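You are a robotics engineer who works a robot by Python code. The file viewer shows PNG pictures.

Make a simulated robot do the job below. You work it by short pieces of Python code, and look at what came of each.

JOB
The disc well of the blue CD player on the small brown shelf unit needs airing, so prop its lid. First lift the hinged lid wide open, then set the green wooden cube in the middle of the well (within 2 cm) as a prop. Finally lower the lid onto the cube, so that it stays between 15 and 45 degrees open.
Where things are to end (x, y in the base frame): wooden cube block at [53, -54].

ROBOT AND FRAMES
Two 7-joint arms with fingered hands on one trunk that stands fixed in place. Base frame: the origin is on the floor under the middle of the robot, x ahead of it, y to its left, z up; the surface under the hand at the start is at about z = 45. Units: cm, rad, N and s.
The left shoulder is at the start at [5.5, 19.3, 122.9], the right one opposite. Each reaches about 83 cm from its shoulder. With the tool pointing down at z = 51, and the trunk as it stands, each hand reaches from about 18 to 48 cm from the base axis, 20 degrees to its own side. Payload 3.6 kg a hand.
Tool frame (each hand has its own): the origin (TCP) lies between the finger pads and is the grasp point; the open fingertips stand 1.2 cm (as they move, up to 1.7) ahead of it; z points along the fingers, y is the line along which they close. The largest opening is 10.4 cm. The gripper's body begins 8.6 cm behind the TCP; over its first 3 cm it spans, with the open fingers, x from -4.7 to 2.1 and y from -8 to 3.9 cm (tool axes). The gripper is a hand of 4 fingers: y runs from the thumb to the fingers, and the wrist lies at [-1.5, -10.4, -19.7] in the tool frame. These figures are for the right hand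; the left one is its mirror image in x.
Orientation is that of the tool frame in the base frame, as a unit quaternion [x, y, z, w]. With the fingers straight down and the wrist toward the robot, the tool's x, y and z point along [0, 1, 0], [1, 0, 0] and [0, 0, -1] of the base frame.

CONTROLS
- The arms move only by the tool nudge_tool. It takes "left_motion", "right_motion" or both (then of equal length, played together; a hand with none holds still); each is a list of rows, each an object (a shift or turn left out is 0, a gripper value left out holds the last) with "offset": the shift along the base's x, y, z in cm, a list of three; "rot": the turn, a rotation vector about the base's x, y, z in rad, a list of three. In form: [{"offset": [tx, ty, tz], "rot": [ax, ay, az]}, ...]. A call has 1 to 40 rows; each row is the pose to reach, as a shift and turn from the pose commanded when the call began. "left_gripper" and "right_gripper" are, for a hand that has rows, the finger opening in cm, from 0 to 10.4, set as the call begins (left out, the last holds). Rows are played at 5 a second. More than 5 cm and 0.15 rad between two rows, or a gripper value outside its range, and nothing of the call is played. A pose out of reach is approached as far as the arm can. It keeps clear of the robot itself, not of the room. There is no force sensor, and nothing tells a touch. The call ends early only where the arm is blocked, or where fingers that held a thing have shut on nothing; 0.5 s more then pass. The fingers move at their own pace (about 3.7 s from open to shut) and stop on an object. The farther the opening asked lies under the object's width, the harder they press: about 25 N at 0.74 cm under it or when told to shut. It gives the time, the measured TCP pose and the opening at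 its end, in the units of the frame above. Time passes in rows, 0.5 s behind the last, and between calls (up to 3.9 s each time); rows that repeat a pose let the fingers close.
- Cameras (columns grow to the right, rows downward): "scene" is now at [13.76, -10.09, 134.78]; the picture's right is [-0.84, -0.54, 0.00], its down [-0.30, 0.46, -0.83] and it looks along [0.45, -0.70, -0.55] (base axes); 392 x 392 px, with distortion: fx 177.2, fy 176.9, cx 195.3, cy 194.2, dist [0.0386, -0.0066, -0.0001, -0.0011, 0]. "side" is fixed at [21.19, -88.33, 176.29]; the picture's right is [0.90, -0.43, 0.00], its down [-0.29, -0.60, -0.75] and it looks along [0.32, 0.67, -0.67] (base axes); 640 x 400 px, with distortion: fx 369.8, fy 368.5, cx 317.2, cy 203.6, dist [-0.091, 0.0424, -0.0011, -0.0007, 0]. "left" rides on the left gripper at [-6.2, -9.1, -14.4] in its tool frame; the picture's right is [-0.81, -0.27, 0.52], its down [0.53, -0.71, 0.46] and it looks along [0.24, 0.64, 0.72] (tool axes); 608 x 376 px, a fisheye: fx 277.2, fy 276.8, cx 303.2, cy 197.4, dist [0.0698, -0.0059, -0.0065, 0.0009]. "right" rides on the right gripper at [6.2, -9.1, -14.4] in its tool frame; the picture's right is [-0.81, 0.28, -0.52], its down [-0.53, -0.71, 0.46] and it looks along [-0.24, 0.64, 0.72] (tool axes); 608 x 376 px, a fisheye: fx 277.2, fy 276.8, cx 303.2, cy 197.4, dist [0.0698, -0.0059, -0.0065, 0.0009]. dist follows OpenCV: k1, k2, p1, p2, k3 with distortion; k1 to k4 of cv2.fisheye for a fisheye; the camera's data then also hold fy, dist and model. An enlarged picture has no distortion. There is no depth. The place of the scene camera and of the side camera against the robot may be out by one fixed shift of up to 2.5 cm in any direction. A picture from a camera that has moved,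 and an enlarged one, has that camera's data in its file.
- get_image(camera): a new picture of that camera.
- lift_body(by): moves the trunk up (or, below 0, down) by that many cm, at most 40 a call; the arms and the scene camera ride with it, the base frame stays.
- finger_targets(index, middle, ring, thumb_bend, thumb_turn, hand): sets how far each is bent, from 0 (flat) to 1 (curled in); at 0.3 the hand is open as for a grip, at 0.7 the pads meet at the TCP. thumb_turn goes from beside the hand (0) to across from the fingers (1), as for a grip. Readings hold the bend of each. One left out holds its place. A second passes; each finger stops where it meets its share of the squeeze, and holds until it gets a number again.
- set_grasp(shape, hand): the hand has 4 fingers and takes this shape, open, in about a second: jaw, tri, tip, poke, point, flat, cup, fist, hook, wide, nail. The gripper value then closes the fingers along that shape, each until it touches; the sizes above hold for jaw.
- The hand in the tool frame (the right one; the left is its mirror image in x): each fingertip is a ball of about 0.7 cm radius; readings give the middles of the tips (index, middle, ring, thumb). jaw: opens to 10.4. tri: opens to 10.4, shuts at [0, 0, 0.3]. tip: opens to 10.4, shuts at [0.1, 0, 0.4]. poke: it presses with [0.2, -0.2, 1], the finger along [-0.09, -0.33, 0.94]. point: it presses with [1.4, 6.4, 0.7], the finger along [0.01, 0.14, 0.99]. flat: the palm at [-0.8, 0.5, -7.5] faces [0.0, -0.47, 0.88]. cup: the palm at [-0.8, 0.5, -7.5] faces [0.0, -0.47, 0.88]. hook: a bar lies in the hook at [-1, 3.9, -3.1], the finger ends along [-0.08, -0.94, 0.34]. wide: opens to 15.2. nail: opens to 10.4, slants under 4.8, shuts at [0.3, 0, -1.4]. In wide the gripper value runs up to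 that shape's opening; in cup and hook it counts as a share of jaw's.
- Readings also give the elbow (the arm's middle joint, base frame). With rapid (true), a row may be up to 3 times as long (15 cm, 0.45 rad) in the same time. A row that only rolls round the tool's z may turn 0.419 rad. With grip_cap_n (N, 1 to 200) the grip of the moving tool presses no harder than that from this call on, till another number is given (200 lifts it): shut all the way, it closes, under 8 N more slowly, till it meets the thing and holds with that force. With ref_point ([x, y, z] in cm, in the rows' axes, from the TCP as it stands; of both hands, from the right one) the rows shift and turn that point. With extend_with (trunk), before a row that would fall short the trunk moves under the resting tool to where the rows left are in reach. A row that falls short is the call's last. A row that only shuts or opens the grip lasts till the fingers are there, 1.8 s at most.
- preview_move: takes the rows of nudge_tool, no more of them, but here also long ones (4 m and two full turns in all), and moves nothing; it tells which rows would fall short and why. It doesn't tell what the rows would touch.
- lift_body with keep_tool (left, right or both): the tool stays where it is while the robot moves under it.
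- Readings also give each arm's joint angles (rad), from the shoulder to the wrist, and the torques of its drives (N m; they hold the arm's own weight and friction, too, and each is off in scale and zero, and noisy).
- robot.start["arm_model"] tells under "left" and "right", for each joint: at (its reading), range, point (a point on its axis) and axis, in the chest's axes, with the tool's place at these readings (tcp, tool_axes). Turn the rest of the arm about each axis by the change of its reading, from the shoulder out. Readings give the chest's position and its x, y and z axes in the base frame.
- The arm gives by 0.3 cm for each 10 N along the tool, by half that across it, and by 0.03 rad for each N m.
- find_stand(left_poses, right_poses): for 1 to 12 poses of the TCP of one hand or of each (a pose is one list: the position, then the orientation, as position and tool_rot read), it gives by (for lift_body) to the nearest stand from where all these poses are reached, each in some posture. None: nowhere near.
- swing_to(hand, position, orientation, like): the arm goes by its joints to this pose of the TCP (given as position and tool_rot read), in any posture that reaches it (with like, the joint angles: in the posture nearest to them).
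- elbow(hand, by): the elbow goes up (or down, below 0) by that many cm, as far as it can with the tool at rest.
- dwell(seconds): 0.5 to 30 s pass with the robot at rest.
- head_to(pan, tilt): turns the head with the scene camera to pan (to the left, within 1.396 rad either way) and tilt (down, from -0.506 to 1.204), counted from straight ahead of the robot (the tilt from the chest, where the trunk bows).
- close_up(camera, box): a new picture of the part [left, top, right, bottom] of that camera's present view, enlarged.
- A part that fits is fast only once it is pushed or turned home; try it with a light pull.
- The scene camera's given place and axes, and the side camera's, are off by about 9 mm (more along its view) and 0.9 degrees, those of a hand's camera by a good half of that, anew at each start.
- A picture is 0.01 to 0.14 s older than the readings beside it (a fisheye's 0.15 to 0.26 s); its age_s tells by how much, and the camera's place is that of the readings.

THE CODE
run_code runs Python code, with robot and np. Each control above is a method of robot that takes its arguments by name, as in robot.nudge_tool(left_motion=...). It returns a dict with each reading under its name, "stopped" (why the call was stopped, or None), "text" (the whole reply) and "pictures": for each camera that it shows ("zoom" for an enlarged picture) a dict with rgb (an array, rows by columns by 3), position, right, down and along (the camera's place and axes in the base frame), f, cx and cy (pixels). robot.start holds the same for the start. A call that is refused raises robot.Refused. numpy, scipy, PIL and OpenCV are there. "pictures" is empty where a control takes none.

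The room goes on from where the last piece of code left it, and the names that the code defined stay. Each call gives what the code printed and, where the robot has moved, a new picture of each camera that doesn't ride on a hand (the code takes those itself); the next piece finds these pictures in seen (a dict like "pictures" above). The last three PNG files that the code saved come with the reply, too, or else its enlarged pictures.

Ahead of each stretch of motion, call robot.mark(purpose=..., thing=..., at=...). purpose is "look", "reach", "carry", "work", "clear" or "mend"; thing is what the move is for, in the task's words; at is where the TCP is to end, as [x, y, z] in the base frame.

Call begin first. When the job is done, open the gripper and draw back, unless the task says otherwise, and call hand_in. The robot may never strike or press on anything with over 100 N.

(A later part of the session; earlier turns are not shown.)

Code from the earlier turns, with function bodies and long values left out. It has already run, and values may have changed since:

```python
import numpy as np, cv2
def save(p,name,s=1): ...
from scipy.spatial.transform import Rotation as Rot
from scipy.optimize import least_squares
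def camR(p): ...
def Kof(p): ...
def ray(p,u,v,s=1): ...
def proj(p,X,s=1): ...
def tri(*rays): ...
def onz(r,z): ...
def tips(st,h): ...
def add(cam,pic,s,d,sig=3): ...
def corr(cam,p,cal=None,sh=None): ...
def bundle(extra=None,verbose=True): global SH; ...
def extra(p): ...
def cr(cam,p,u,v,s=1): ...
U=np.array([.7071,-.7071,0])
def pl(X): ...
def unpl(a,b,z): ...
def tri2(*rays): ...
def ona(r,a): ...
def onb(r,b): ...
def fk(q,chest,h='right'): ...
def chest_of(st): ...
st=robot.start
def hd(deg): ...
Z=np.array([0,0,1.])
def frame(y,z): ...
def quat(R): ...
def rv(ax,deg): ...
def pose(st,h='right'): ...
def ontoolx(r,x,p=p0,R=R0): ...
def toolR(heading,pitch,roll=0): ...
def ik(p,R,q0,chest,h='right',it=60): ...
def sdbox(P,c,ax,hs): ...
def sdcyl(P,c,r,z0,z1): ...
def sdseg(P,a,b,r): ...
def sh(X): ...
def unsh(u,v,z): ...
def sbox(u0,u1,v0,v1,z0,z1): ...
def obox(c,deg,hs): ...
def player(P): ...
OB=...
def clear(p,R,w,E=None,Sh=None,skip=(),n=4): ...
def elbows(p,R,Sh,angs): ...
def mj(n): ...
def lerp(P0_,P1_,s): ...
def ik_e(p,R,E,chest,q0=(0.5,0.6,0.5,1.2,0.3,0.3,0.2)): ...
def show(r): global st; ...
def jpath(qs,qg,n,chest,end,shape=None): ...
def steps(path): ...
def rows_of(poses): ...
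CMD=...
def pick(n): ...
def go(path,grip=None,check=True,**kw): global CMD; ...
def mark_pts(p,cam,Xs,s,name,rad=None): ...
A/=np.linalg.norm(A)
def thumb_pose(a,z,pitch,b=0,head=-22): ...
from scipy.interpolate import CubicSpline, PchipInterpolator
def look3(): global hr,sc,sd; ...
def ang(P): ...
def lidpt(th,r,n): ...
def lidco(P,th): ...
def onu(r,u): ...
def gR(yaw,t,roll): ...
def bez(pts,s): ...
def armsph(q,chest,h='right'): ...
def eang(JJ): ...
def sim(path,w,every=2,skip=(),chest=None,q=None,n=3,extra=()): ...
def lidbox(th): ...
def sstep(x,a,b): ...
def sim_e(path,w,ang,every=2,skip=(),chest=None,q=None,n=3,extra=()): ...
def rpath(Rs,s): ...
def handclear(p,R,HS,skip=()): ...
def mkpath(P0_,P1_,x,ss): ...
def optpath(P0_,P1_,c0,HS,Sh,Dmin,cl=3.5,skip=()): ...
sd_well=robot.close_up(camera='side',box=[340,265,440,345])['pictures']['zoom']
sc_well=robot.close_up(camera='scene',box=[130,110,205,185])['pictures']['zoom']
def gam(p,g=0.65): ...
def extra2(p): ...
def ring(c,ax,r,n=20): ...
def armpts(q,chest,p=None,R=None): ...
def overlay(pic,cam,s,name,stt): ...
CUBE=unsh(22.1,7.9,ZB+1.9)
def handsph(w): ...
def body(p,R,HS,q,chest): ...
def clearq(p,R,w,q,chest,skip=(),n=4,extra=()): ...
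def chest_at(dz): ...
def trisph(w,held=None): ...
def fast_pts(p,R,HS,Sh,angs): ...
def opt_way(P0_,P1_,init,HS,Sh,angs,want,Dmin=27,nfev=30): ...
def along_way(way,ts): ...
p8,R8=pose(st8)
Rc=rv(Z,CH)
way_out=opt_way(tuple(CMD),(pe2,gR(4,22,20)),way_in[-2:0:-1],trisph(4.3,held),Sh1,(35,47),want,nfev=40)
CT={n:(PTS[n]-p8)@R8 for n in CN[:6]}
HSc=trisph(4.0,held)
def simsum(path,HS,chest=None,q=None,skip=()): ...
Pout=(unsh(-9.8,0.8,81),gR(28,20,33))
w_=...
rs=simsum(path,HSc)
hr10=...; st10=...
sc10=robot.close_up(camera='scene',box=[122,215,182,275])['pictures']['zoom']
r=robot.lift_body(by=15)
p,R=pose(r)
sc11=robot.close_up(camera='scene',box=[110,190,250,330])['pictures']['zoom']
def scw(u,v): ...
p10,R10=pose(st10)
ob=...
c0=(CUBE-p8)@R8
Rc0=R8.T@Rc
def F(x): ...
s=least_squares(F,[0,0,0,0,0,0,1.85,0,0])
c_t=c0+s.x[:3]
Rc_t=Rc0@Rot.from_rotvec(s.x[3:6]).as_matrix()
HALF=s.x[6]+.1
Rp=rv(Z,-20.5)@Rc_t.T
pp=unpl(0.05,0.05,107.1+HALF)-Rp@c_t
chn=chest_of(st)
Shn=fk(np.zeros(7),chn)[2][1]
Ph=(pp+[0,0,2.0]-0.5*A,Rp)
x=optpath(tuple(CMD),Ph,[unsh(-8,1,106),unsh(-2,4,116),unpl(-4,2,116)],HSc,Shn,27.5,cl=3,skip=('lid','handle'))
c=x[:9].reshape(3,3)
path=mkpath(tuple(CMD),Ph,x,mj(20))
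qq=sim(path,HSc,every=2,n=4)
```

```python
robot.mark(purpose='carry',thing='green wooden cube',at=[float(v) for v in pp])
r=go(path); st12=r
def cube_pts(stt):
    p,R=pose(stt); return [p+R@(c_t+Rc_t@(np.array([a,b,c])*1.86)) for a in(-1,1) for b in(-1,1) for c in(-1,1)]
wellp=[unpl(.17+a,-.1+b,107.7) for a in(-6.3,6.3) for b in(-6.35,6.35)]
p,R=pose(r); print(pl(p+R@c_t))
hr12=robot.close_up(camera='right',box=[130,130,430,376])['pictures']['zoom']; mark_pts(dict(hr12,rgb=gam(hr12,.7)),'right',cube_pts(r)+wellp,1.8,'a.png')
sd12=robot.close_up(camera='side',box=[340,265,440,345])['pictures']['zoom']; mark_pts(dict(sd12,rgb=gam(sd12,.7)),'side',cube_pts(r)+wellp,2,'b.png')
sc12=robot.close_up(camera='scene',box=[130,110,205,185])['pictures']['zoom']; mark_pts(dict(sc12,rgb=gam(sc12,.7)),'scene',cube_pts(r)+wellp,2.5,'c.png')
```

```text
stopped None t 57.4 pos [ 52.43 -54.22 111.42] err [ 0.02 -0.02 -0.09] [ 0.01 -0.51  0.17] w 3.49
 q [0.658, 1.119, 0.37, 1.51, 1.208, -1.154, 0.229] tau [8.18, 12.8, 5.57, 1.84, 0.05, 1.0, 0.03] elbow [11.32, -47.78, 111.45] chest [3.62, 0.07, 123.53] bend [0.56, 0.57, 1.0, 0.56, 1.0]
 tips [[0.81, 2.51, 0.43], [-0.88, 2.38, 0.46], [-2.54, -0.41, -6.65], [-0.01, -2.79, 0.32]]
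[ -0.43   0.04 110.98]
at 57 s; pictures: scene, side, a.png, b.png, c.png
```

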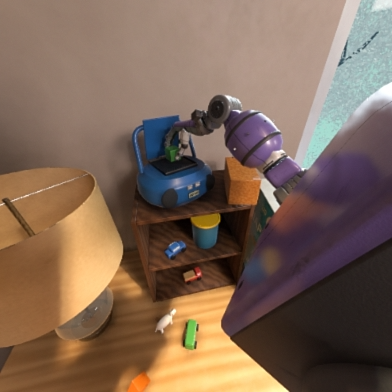

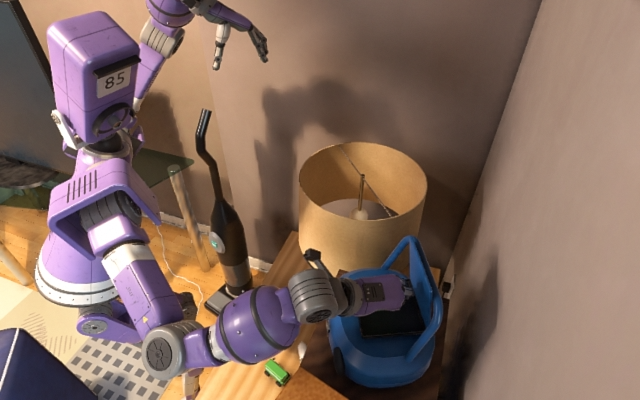

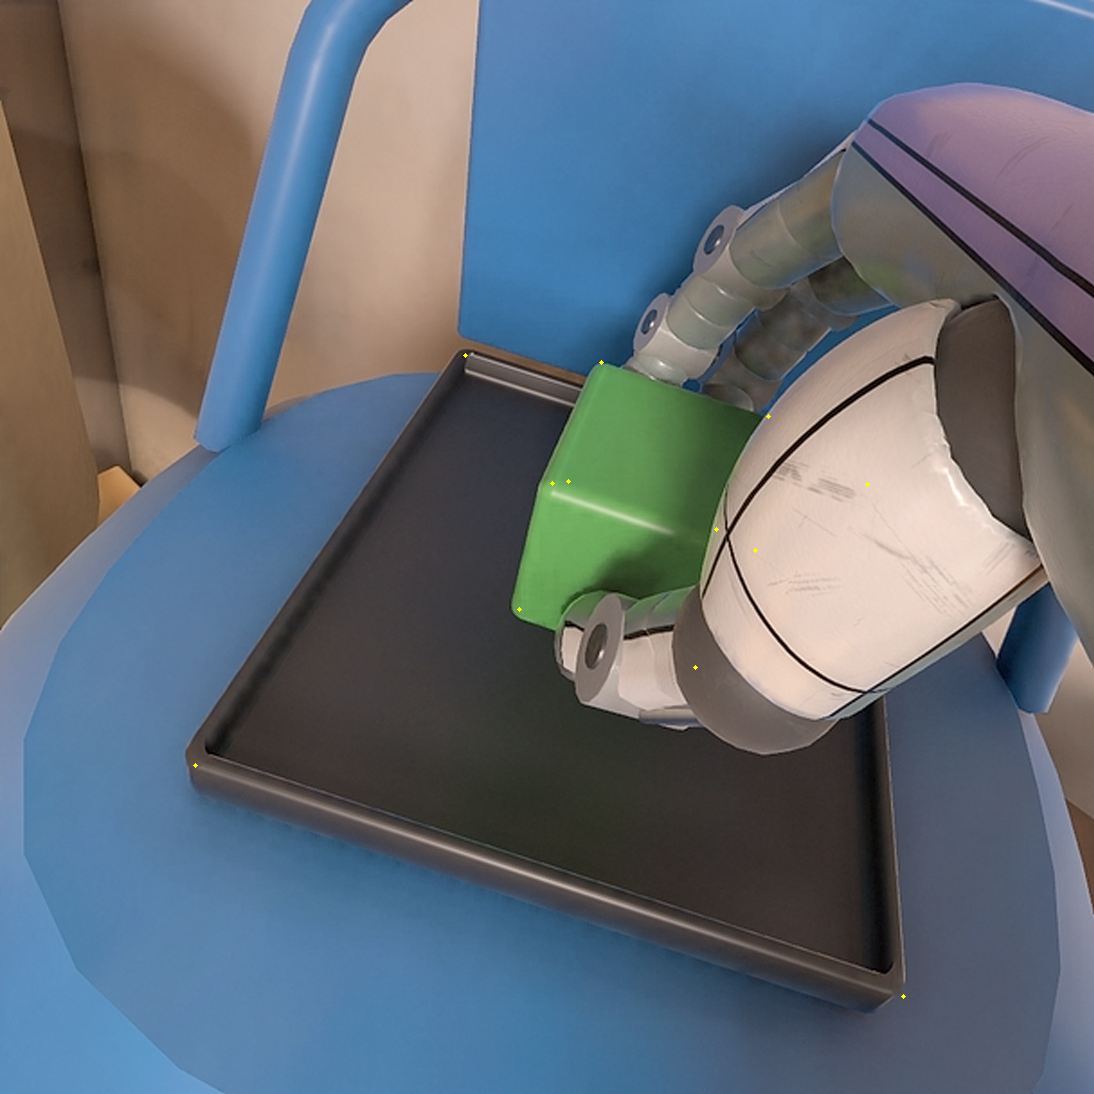

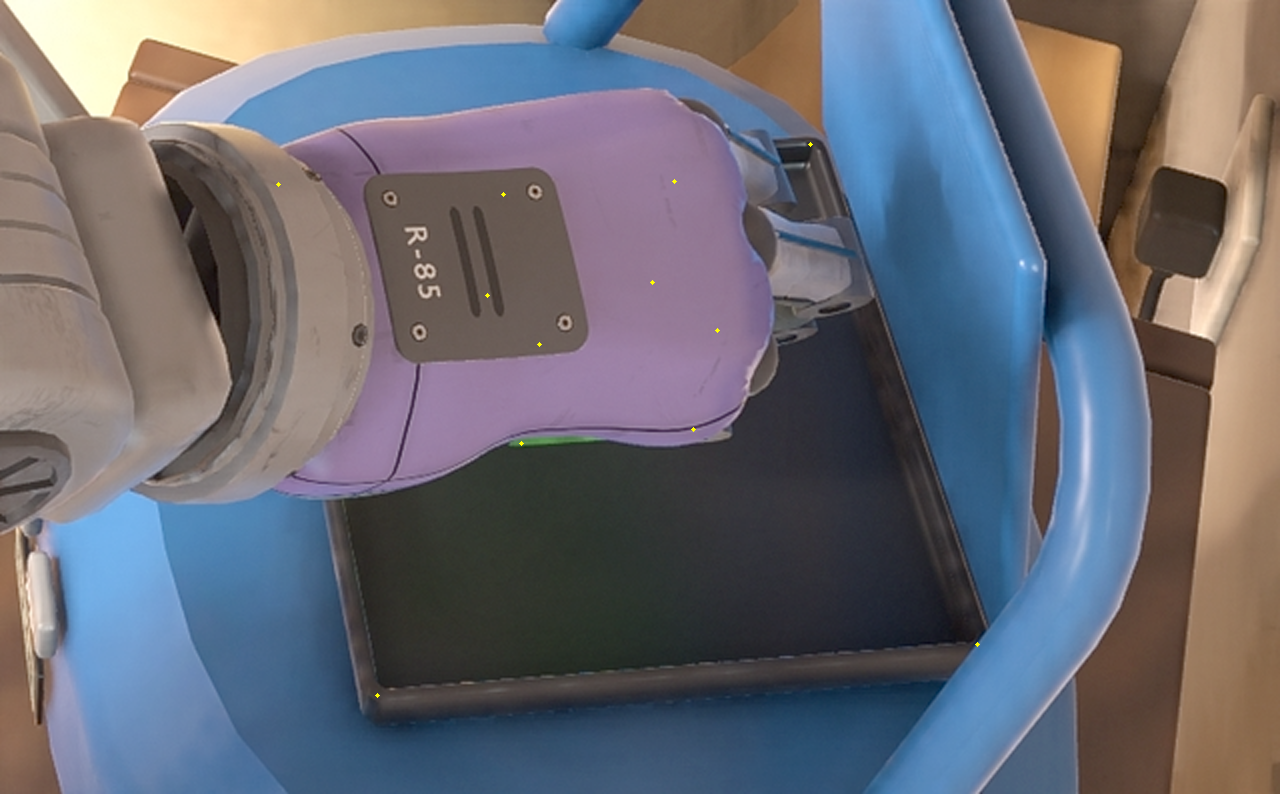

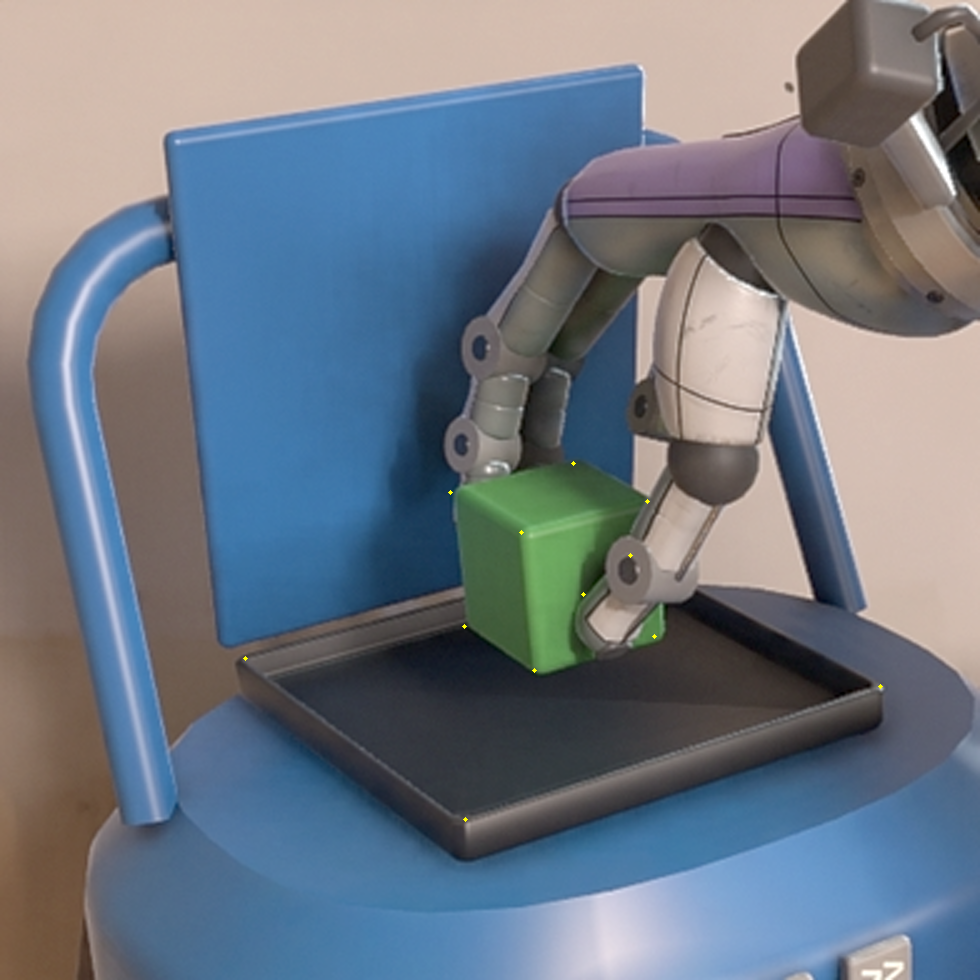

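```python
Pa=tuple(CMD)
path=[(Pa[0]+0.5*A*min(1,s*1.4)+[0,0,-2.0*s],Rp) for s in mj(6)]
r=go(path); st13=r
p,R=pose(r); print(pl(p+R@c_t))
hr13=robot.close_up(camera='right',box=[190,150,410,376])['pictures']['zoom']; mark_pts(dict(hr13,rgb=gam(hr13,.6)),'right',cube_pts(r)+wellp,1.6,'a.png')
sc13=robot.close_up(camera='scene',box=[148,135,198,185])['pictures']['zoom']; mark_pts(dict(sc13,rgb=gam(sc13,.6)),'scene',cube_pts(r)+wellp,2.5,'c.png')
```

```text
stopped None t 58.9 pos [ 52.8  -54.46 109.44] err [-0.08 -0.09 -0.07] [ 0.04 -0.52  0.08] w 3.49
 q [0.641, 1.089, 0.365, 1.492, 1.196, -1.117, 0.201] tau [8.49, 12.73, 6.0, 1.78, 0.25, 1.1, -0.03] elbow [11.37, -47.52, 110.26] chest [3.62, 0.07, 123.52] bend [0.56, 0.57, 1.0, 0.56, 1.0]
 tips [[0.81, 2.51, 0.43], [-0.88, 2.38, 0.46], [-2.54, -0.41, -6.65], [-0.01, -2.79, 0.32]]
[  0.    -0.06 109.  ]
at 59 s; pictures: scene, side, a.png, c.png
```

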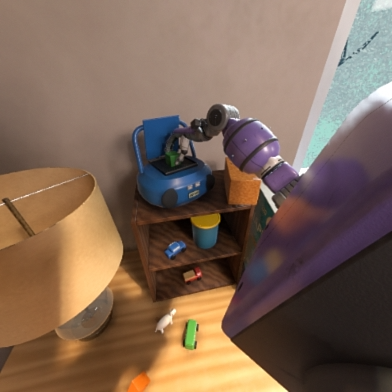

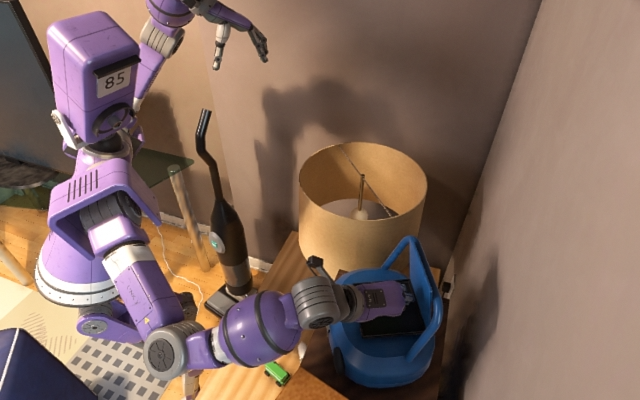

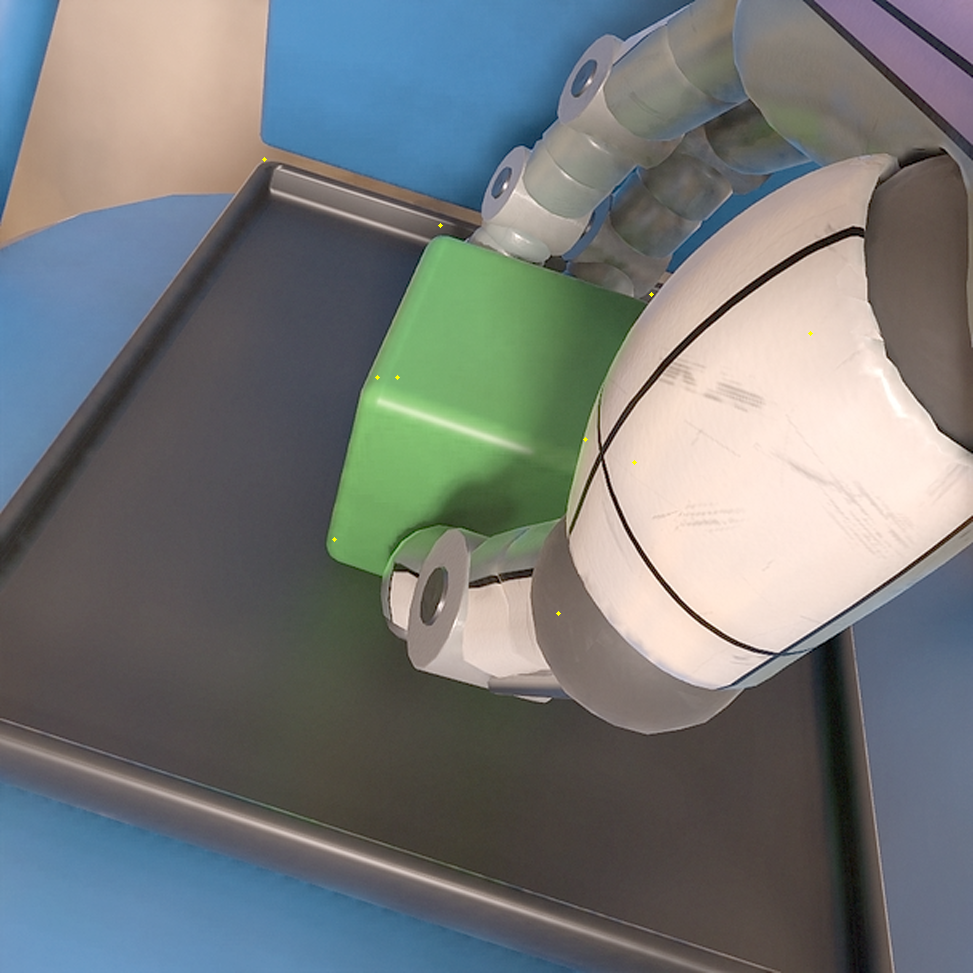

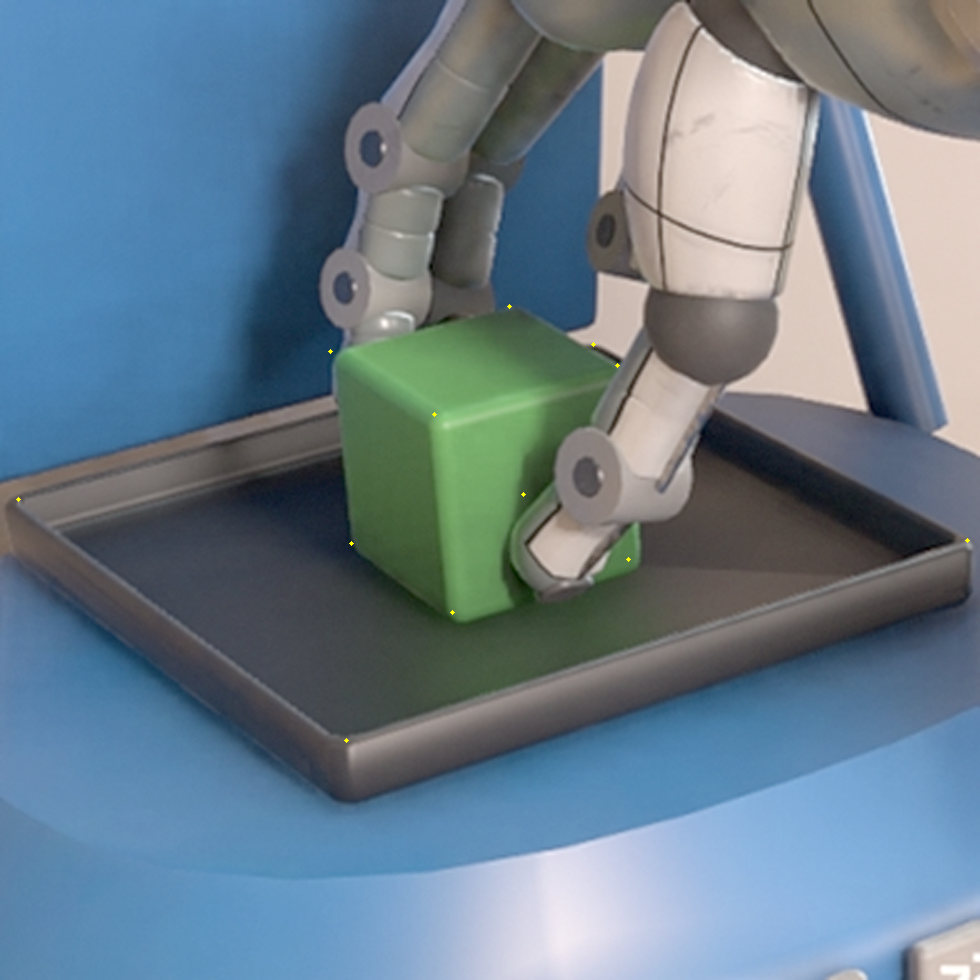

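```python
Pa=tuple(CMD)
OB['cube']=obox(unpl(0,-.05,109),-20.5,[1.96]*3)
path=[(Pa[0]+[0,0,-.08],Rp),(Pa[0]+[0,0,-.05],Rp),(Pa[0]+[0,0,0],Rp),(Pa[0]+[0,0,.05],Rp),(Pa[0]+[0,0,.15],Rp)]+[(Pa[0]+[0,0,.15+4.4*s]-0.9*A*s**2.5,Rp) for s in mj(7)]
sim(path,trisph(5.3),every=2,n=3,skip=('rim','player'))
robot.mark(purpose='clear',thing='green wooden cube',at=[float(v) for v in path[-1][0]])
r=go(path,grip=5.3); st14=r
cubeW=[unpl(a,b-.05,109+c) for a in(-1.86,1.86) for b in(-1.86,1.86) for c in(-1.86,1.86)]
hr14=robot.close_up(camera='right',box=[130,130,430,376])['pictures']['zoom']; mark_pts(dict(hr14,rgb=gam(hr14,.7)),'right',cubeW+wellp,1.8,'a.png')
sc14=robot.close_up(camera='scene',box=[130,110,205,185])['pictures']['zoom']; mark_pts(dict(sc14,rgb=gam(sc14,.7)),'scene',cubeW+wellp+[unpl(lidpt(80,14,0)[0],b,lidpt(80,14,0)[1]) for b in(-6.7,6.55)],2.5,'c.png')
sd14=robot.close_up(camera='side',box=[340,225,460,345])['pictures']['zoom']; save(sd14,'b.png',2)
```

```text
1 [ 14.25  14.52 109.46] [ 0.65  1.1   0.35  1.49  1.2  -1.13  0.21] 0.0 46 [(0.4, 'cube', 'thumb'), (1.0, 'lid', 'middle'), (3.7, 'handle', 'middle')]
3 [ 14.25  14.52 109.56] [ 0.66  1.1   0.35  1.49  1.2  -1.13  0.21] 0.0 46 [(0.4, 'cube', 'thumb'), (1.0, 'lid', 'middle'), (3.6, 'handle', 'middle')]
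5 [ 14.25  14.52 109.9 ] [ 0.66  1.11  0.35  1.49  1.2  -1.13  0.21] 0.0 46 [(0.4, 'cube', 'thumb'), (0.9, 'lid', 'middle'), (3.4, 'handle', 'middle')]
7 [ 14.17  14.56 111.39] [ 0.69  1.13  0.33  1.49  1.21 -1.15  0.23] 0.0 46 [(0.5, 'cube', 'thumb'), (0.7, 'lid', 'middle'), (2.3, 'handle', 'middle')]
9 [ 13.78  14.74 113.18] [ 0.71  1.16  0.33  1.5   1.22 -1.18  0.25] 0.0 46 [(0.9, 'lid', 'middle'), (1.1, 'cube', 'thumb'), (1.5, 'handle', 'middle')]
11 [ 13.43  14.9  114.06] [ 0.72  1.17  0.34  1.51  1.23 -1.2   0.26] 0.0 46 [(1.1, 'lid', 'middle'), (1.6, 'handle', 'middle'), (1.8, 'cube', 'thumb')]
stopped None t 62.5 pos [ 52.09 -53.98 113.81] err [ 0.05  0.08 -0.25] [-0.12 -0.46 -0.02] w 5.29
 q [0.695, 1.157, 0.363, 1.522, 1.223, -1.192, 0.258] tau [8.25, 13.34, 6.03, 1.52, 0.22, 0.83, -0.02] elbow [11.54, -48.13, 112.67] chest [3.61, 0.07, 123.53] bend [0.49, 0.49, 0.95, 0.5, 1.0]
 tips [[0.89, 3.5, 0.35], [-0.87, 3.36, 0.35], [-2.49, -0.73, -5.6], [-0.02, -3.37, 0.27]]
at 62 s; pictures: scene, side, a.png, c.png, b.png
```

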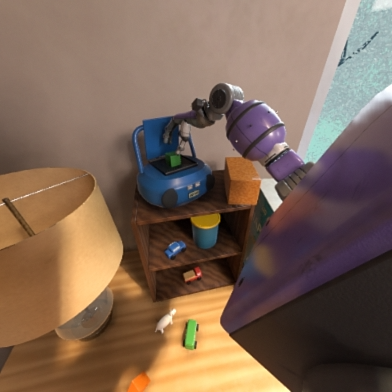

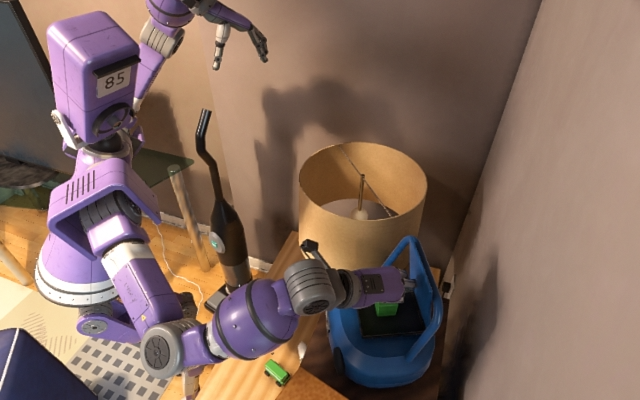

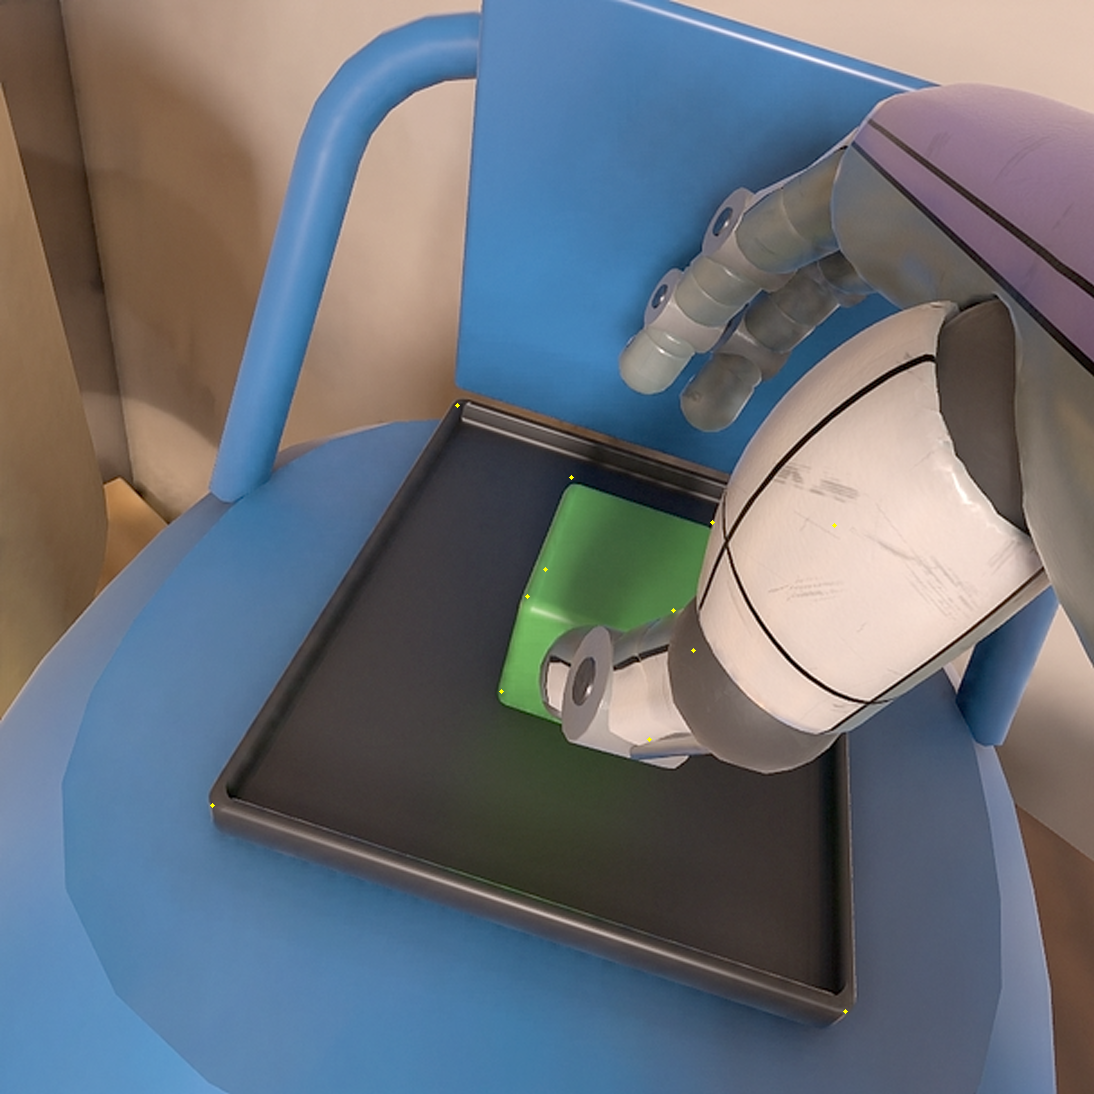

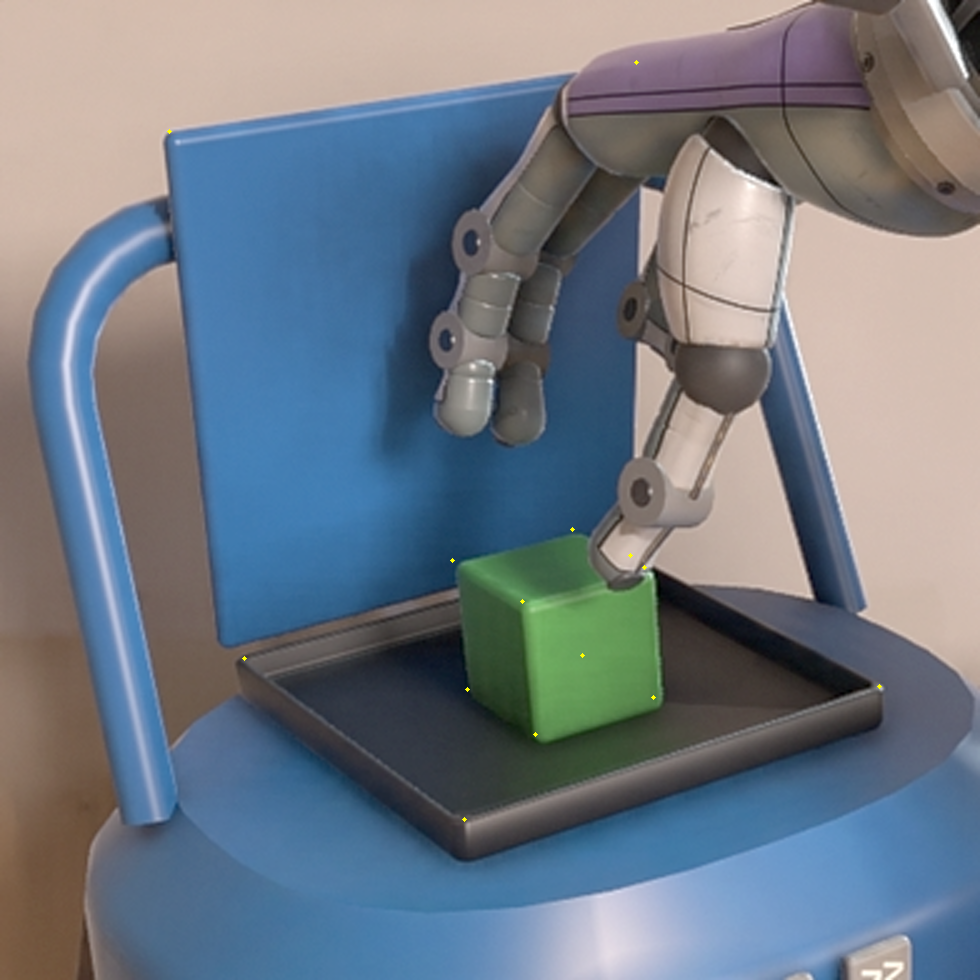

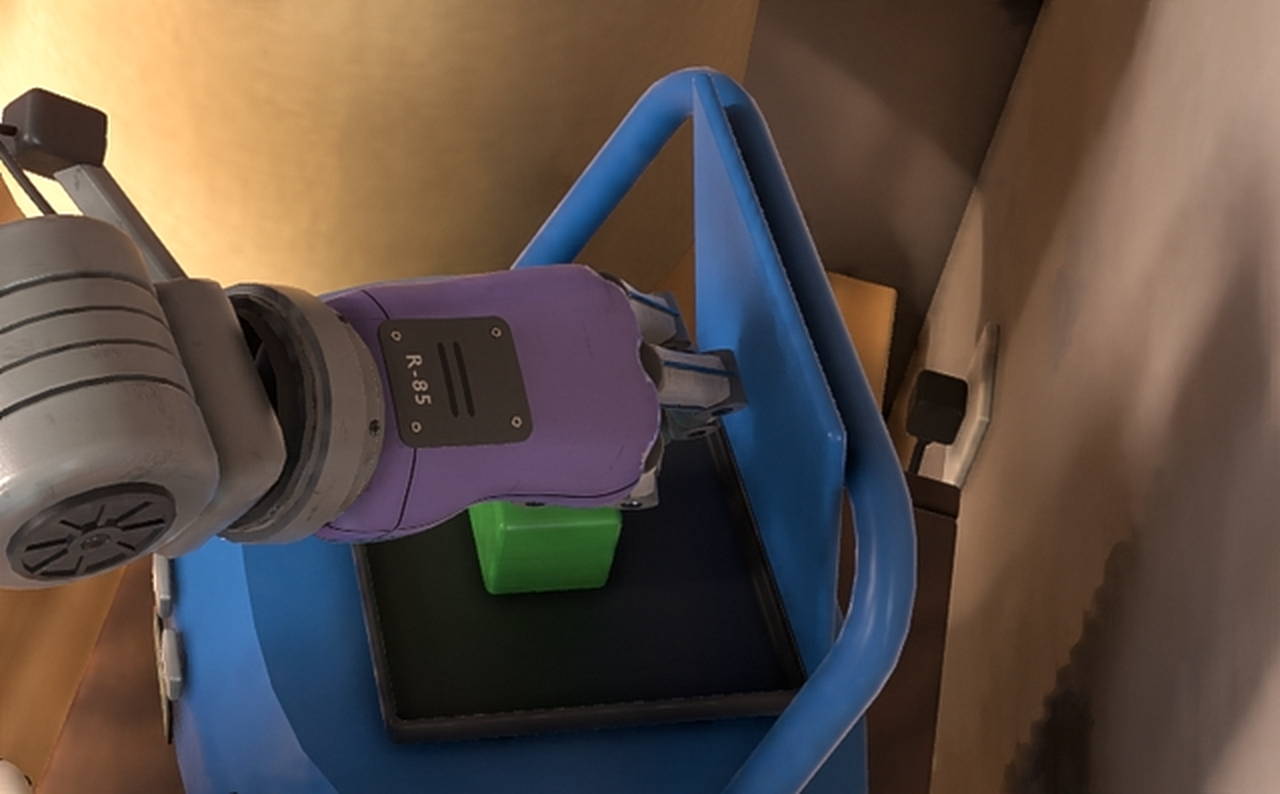

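```python
print('lid tip',pl(tri(cr('scene',sc14,170,136,2.5),cr('side',sd14,700,80,2))[0]),pl(tri(cr('scene',sc12,638,68,2.5),cr('side',sd14,836,436,2))[0]),lidpt(80,14,0))
bar=tri2(cr('scene',sc14,165,230,2.5),cr('right',hr14,475,46,1.8),cr('side',sd14,800,270,2)); print('bar',bar,lidco(bar[0],80))
print('cube',pl(tri(cr('scene',sc14,655,574,2.5),cr('side',sd14,478,524,2))[0]),pl(tri(cr('scene',sc14,661,706,2.5),cr('side',sd14,489,592,2))[0]),pl(tri(cr('scene',sc14,530,606,2.5),cr('right',hr14,526,604,1.8))[0]))
OB['handle']=lambda P: np.minimum.reduce([sdseg(P,unpl(6.25,-9,119.4),unpl(6.25,9,119.4),.85),sdseg(P,unpl(2.1,-11.1,106),unpl(6,-10,118.5),.85),sdseg(P,unpl(2.1,11.1,106),unpl(6,10,118.5),.85)])
FP=np.array([0,2.02,.38])
def fpose(a,z,pitch,b=0,head=-20.5,roll=0):
    R=toolR(head,pitch,roll); return unpl(a,b,z)-R@FP,R
Pa=tuple(CMD); f0=pl(Pa[0]+Pa[1]@FP); print(f0)
a1,z1_=lidpt(80,13.5,1.45); Pb=fpose(a1,z1_,55); print(a1,z1_)
way=CubicSpline([0,.25,.5,.68,.85,1],[(f0[0],f0[2]),(0.9,118.6),(1.9,122.6),(3.9,124.0),(5.8,123.3),(a1,z1_)],bc_type='natural')
path=[]
for s in mj(18):
    a,z=way(s); R=lerp(Pa,Pb,sstep(s,0,.75))[1]; path.append((unpl(a,f0[1]*(1-s),z)-R@FP,R))
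print(steps(path).max(0)); qq=sim(path[:5],trisph(5.3),every=1,n=3); sim(path[5:],trisph(2.6),every=1,n=3,q=qq)
print(robot.preview_move(right_motion=rows_of(path))['text'])
```

```text
lid tip [  4.64   6.51 121.7 ] [  4.61  -6.69 121.72] (np.float64(4.738925512662974), np.float64(121.86730854217092))
bar (array([  6.46,   0.  , 119.19]), [0.06, 0.06, 0.01]) (np.float64(11.062995739106581), np.float64(1.2310317691638155))
cube [ -2.9   -1.7  110.97] [ -2.25  -1.88 107.04] [ -2.02   1.74 110.77]
[  1.     0.05 114.28]
6.253720843364141 121.62669452328186
[1.27 0.08]
0 [ 13.42  14.91 114.21] [ 0.72  1.17  0.34  1.51  1.23 -1.2   0.26] 0.0 46 [(1.1, 'lid', 'middle'), (1.6, 'handle', 'middle'), (1.9, 'cube', 'thumb')]
1 [ 13.4   14.92 114.64] [ 0.73  1.18  0.34  1.51  1.23 -1.21  0.27] 0.0 46 [(1.0, 'lid', 'middle'), (1.6, 'handle', 'middle'), (2.2, 'cube', 'thumb')]
2 [ 13.37  14.93 115.31] [ 0.74  1.19  0.33  1.52  1.23 -1.21  0.28] 0.0 46 [(1.0, 'lid', 'middle'), (1.6, 'handle', 'middle'), (2.7, 'cube', 'thumb')]
3 [ 13.33  14.94 116.18] [ 0.74  1.2   0.33  1.54  1.22 -1.21  0.29] 0.0 46 [(0.9, 'lid', 'middle'), (1.6, 'handle', 'middle'), (3.4, 'cube', 'thumb')]
4 [ 13.32  14.94 117.21] [ 0.74  1.22  0.33  1.56  1.19 -1.2   0.31] 0.0 47 [(0.9, 'lid', 'middle'), (1.6, 'handle', 'middle'), (4.2, 'cube', 'thumb')]
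0 [ 13.36  14.9  118.37] [ 0.74  1.23  0.33  1.6   1.15 -1.19  0.33] 0.0 48 [(1.5, 'lid', 'middle'), (2.7, 'handle', 'middle'), (5.4, 'cube', 'thumb')]
1 [ 13.5   14.83 119.61] [ 0.74  1.24  0.33  1.64  1.09 -1.18  0.35] 0.0 48 [(1.5, 'lid', 'middle'), (3.2, 'handle', 'middle'), (6.5, 'cube', 'thumb')]
2 [ 13.8   14.68 120.83] [ 0.74  1.26  0.31  1.68  1.03 -1.15  0.38] 0.0 50 [(1.8, 'lid', 'middle'), (3.4, 'handle', 'middle'), (7.6, 'cube', 'thumb')]
3 [ 14.32  14.43 121.91] [ 0.77  1.28  0.27  1.7   0.96 -1.12  0.4 ] 0.0 51 [(1.6, 'lid', 'middle'), (3.4, 'handle', 'middle'), (8.6, 'cube', 'thumb')]
4 [ 15.09  14.08 122.72] [ 0.81  1.29  0.2   1.71  0.91 -1.08  0.43] 0.0 53 [(1.2, 'lid', 'middle'), (3.4, 'handle', 'middle'), (9.4, 'cube', 'thumb')]
5 [ 16.    13.66 123.14] [ 0.88  1.3   0.11  1.69  0.86 -1.04  0.44] 0.0 55 [(1.1, 'lid', 'middle'), (3.3, 'handle', 'middle'), (9.8, 'cube', 'thumb')]
6 [ 16.91  13.25 123.12] [ 0.96  1.29  0.03  1.66  0.84 -1.03  0.43] 0.0 55 [(0.9, 'lid', 'index'), (2.9, 'handle', 'index'), (9.2, 'wall', 'middle')]
7 [ 17.63  12.92 122.76] [ 1.01  1.27 -0.02  1.63  0.83 -1.02  0.41] 0.0 54 [(0.7, 'lid', 'middle'), (2.3, 'handle', 'index'), (8.5, 'wall', 'middle')]
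8 [ 18.06  12.72 122.23] [ 1.01  1.26 -0.03  1.61  0.82 -1.    0.4 ] 0.0 54 [(0.6, 'lid', 'middle'), (1.8, 'handle', 'index'), (8.1, 'wall', 'middle')]
9 [ 18.24  12.64 121.67] [ 1.    1.25 -0.03  1.61  0.81 -0.99  0.41] 0.0 54 [(0.5, 'lid', 'middle'), (1.2, 'handle', 'middle'), (7.9, 'wall', 'middle')]
10 [ 18.3   12.61 121.2 ] [ 0.98  1.25 -0.02  1.61  0.81 -0.98  0.41] 0.0 55 [(0.5, 'lid', 'middle'), (0.7, 'handle', 'middle'), (7.9, 'cube', 'thumb')]
11 [ 18.33  12.6  120.89] [ 0.96  1.25 -0.01  1.61  0.8  -0.97  0.42] 0.0 55 [(0.4, 'handle', 'middle'), (0.5, 'lid', 'middle'), (7.6, 'cube', 'thumb')]
12 [ 18.34  12.6  120.78] [ 0.96  1.25 -0.01  1.61  0.8  -0.97  0.42] 0.0 55 [(0.3, 'handle', 'middle'), (0.5, 'lid', 'middle'), (7.5, 'cube', 'thumb')]
every row is in reach
right fingertips at the last pose, as now bent (base frame): [[60.3, -56.1, 122.2], [59.6, -57.8, 122.2], [52.7, -56.9, 124.8], [54.7, -55.0, 118.4]]
at 62 s; pictures: scene, side
```

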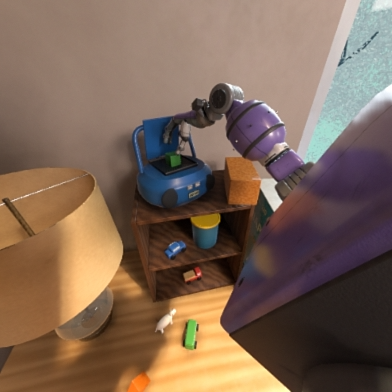

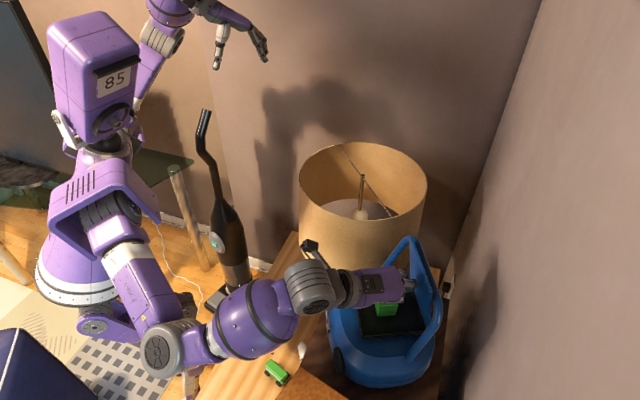

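```python
a1,z1_=lidpt(80,13.35,1.4); Pb=fpose(a1,z1_,55)
way=CubicSpline([0,.25,.5,.68,.85,1],[(f0[0],f0[2]),(0.7,118.6),(1.8,122.6),(3.9,124.0),(5.8,123.3),(a1,z1_)],bc_type='natural')
path=[]
for s in mj(16):
    a,z=way(s); R=lerp(Pa,Pb,sstep(s,0,.75))[1]; path.append((unpl(a,f0[1]*(1-s),z)-R@FP,R))
robot.mark(purpose='reach',thing='hinged lid of the CD player',at=[float(v) for v in path[-1][0]])
r=go(path,grip=2.6); print([(pl(t),np.round(lidco(pl(t),80),2)) for t in tips(r,'right')]); look3()
```

```text
stopped None t 65.9 pos [ 57.01 -55.91 120.4 ] err [-0.11 -0.01 -0.22] [ 0.15 -0.05  0.23] w 2.58
 q [0.935, 1.243, 0.012, 1.616, 0.801, -0.965, 0.412] tau [9.47, 10.6, 6.66, 0.68, -0.46, 1.0, 0.05] elbow [13.18, -48.69, 115.88] chest [3.61, 0.07, 123.53] bend [0.6, 0.6, 0.95, 0.6, 1.0]
 tips [[0.92, 2.07, 0.4], [-0.91, 2.0, 0.36], [-2.48, -0.74, -5.42], [0.03, -2.07, 0.26]]
[(array([  6.19,   0.88, 121.26]), array([13.15,  1.32])), (array([  6.1 ,  -0.95, 121.25]), array([13.15,  1.24])), (array([  0.54,  -2.51, 124.41]), array([17.23, -3.7 ])), (array([  2.71,   0.01, 119.  ]), array([11.53, -2.49]))]
at 66 s; pictures: scene, side, a.png, b.png, c.png
```

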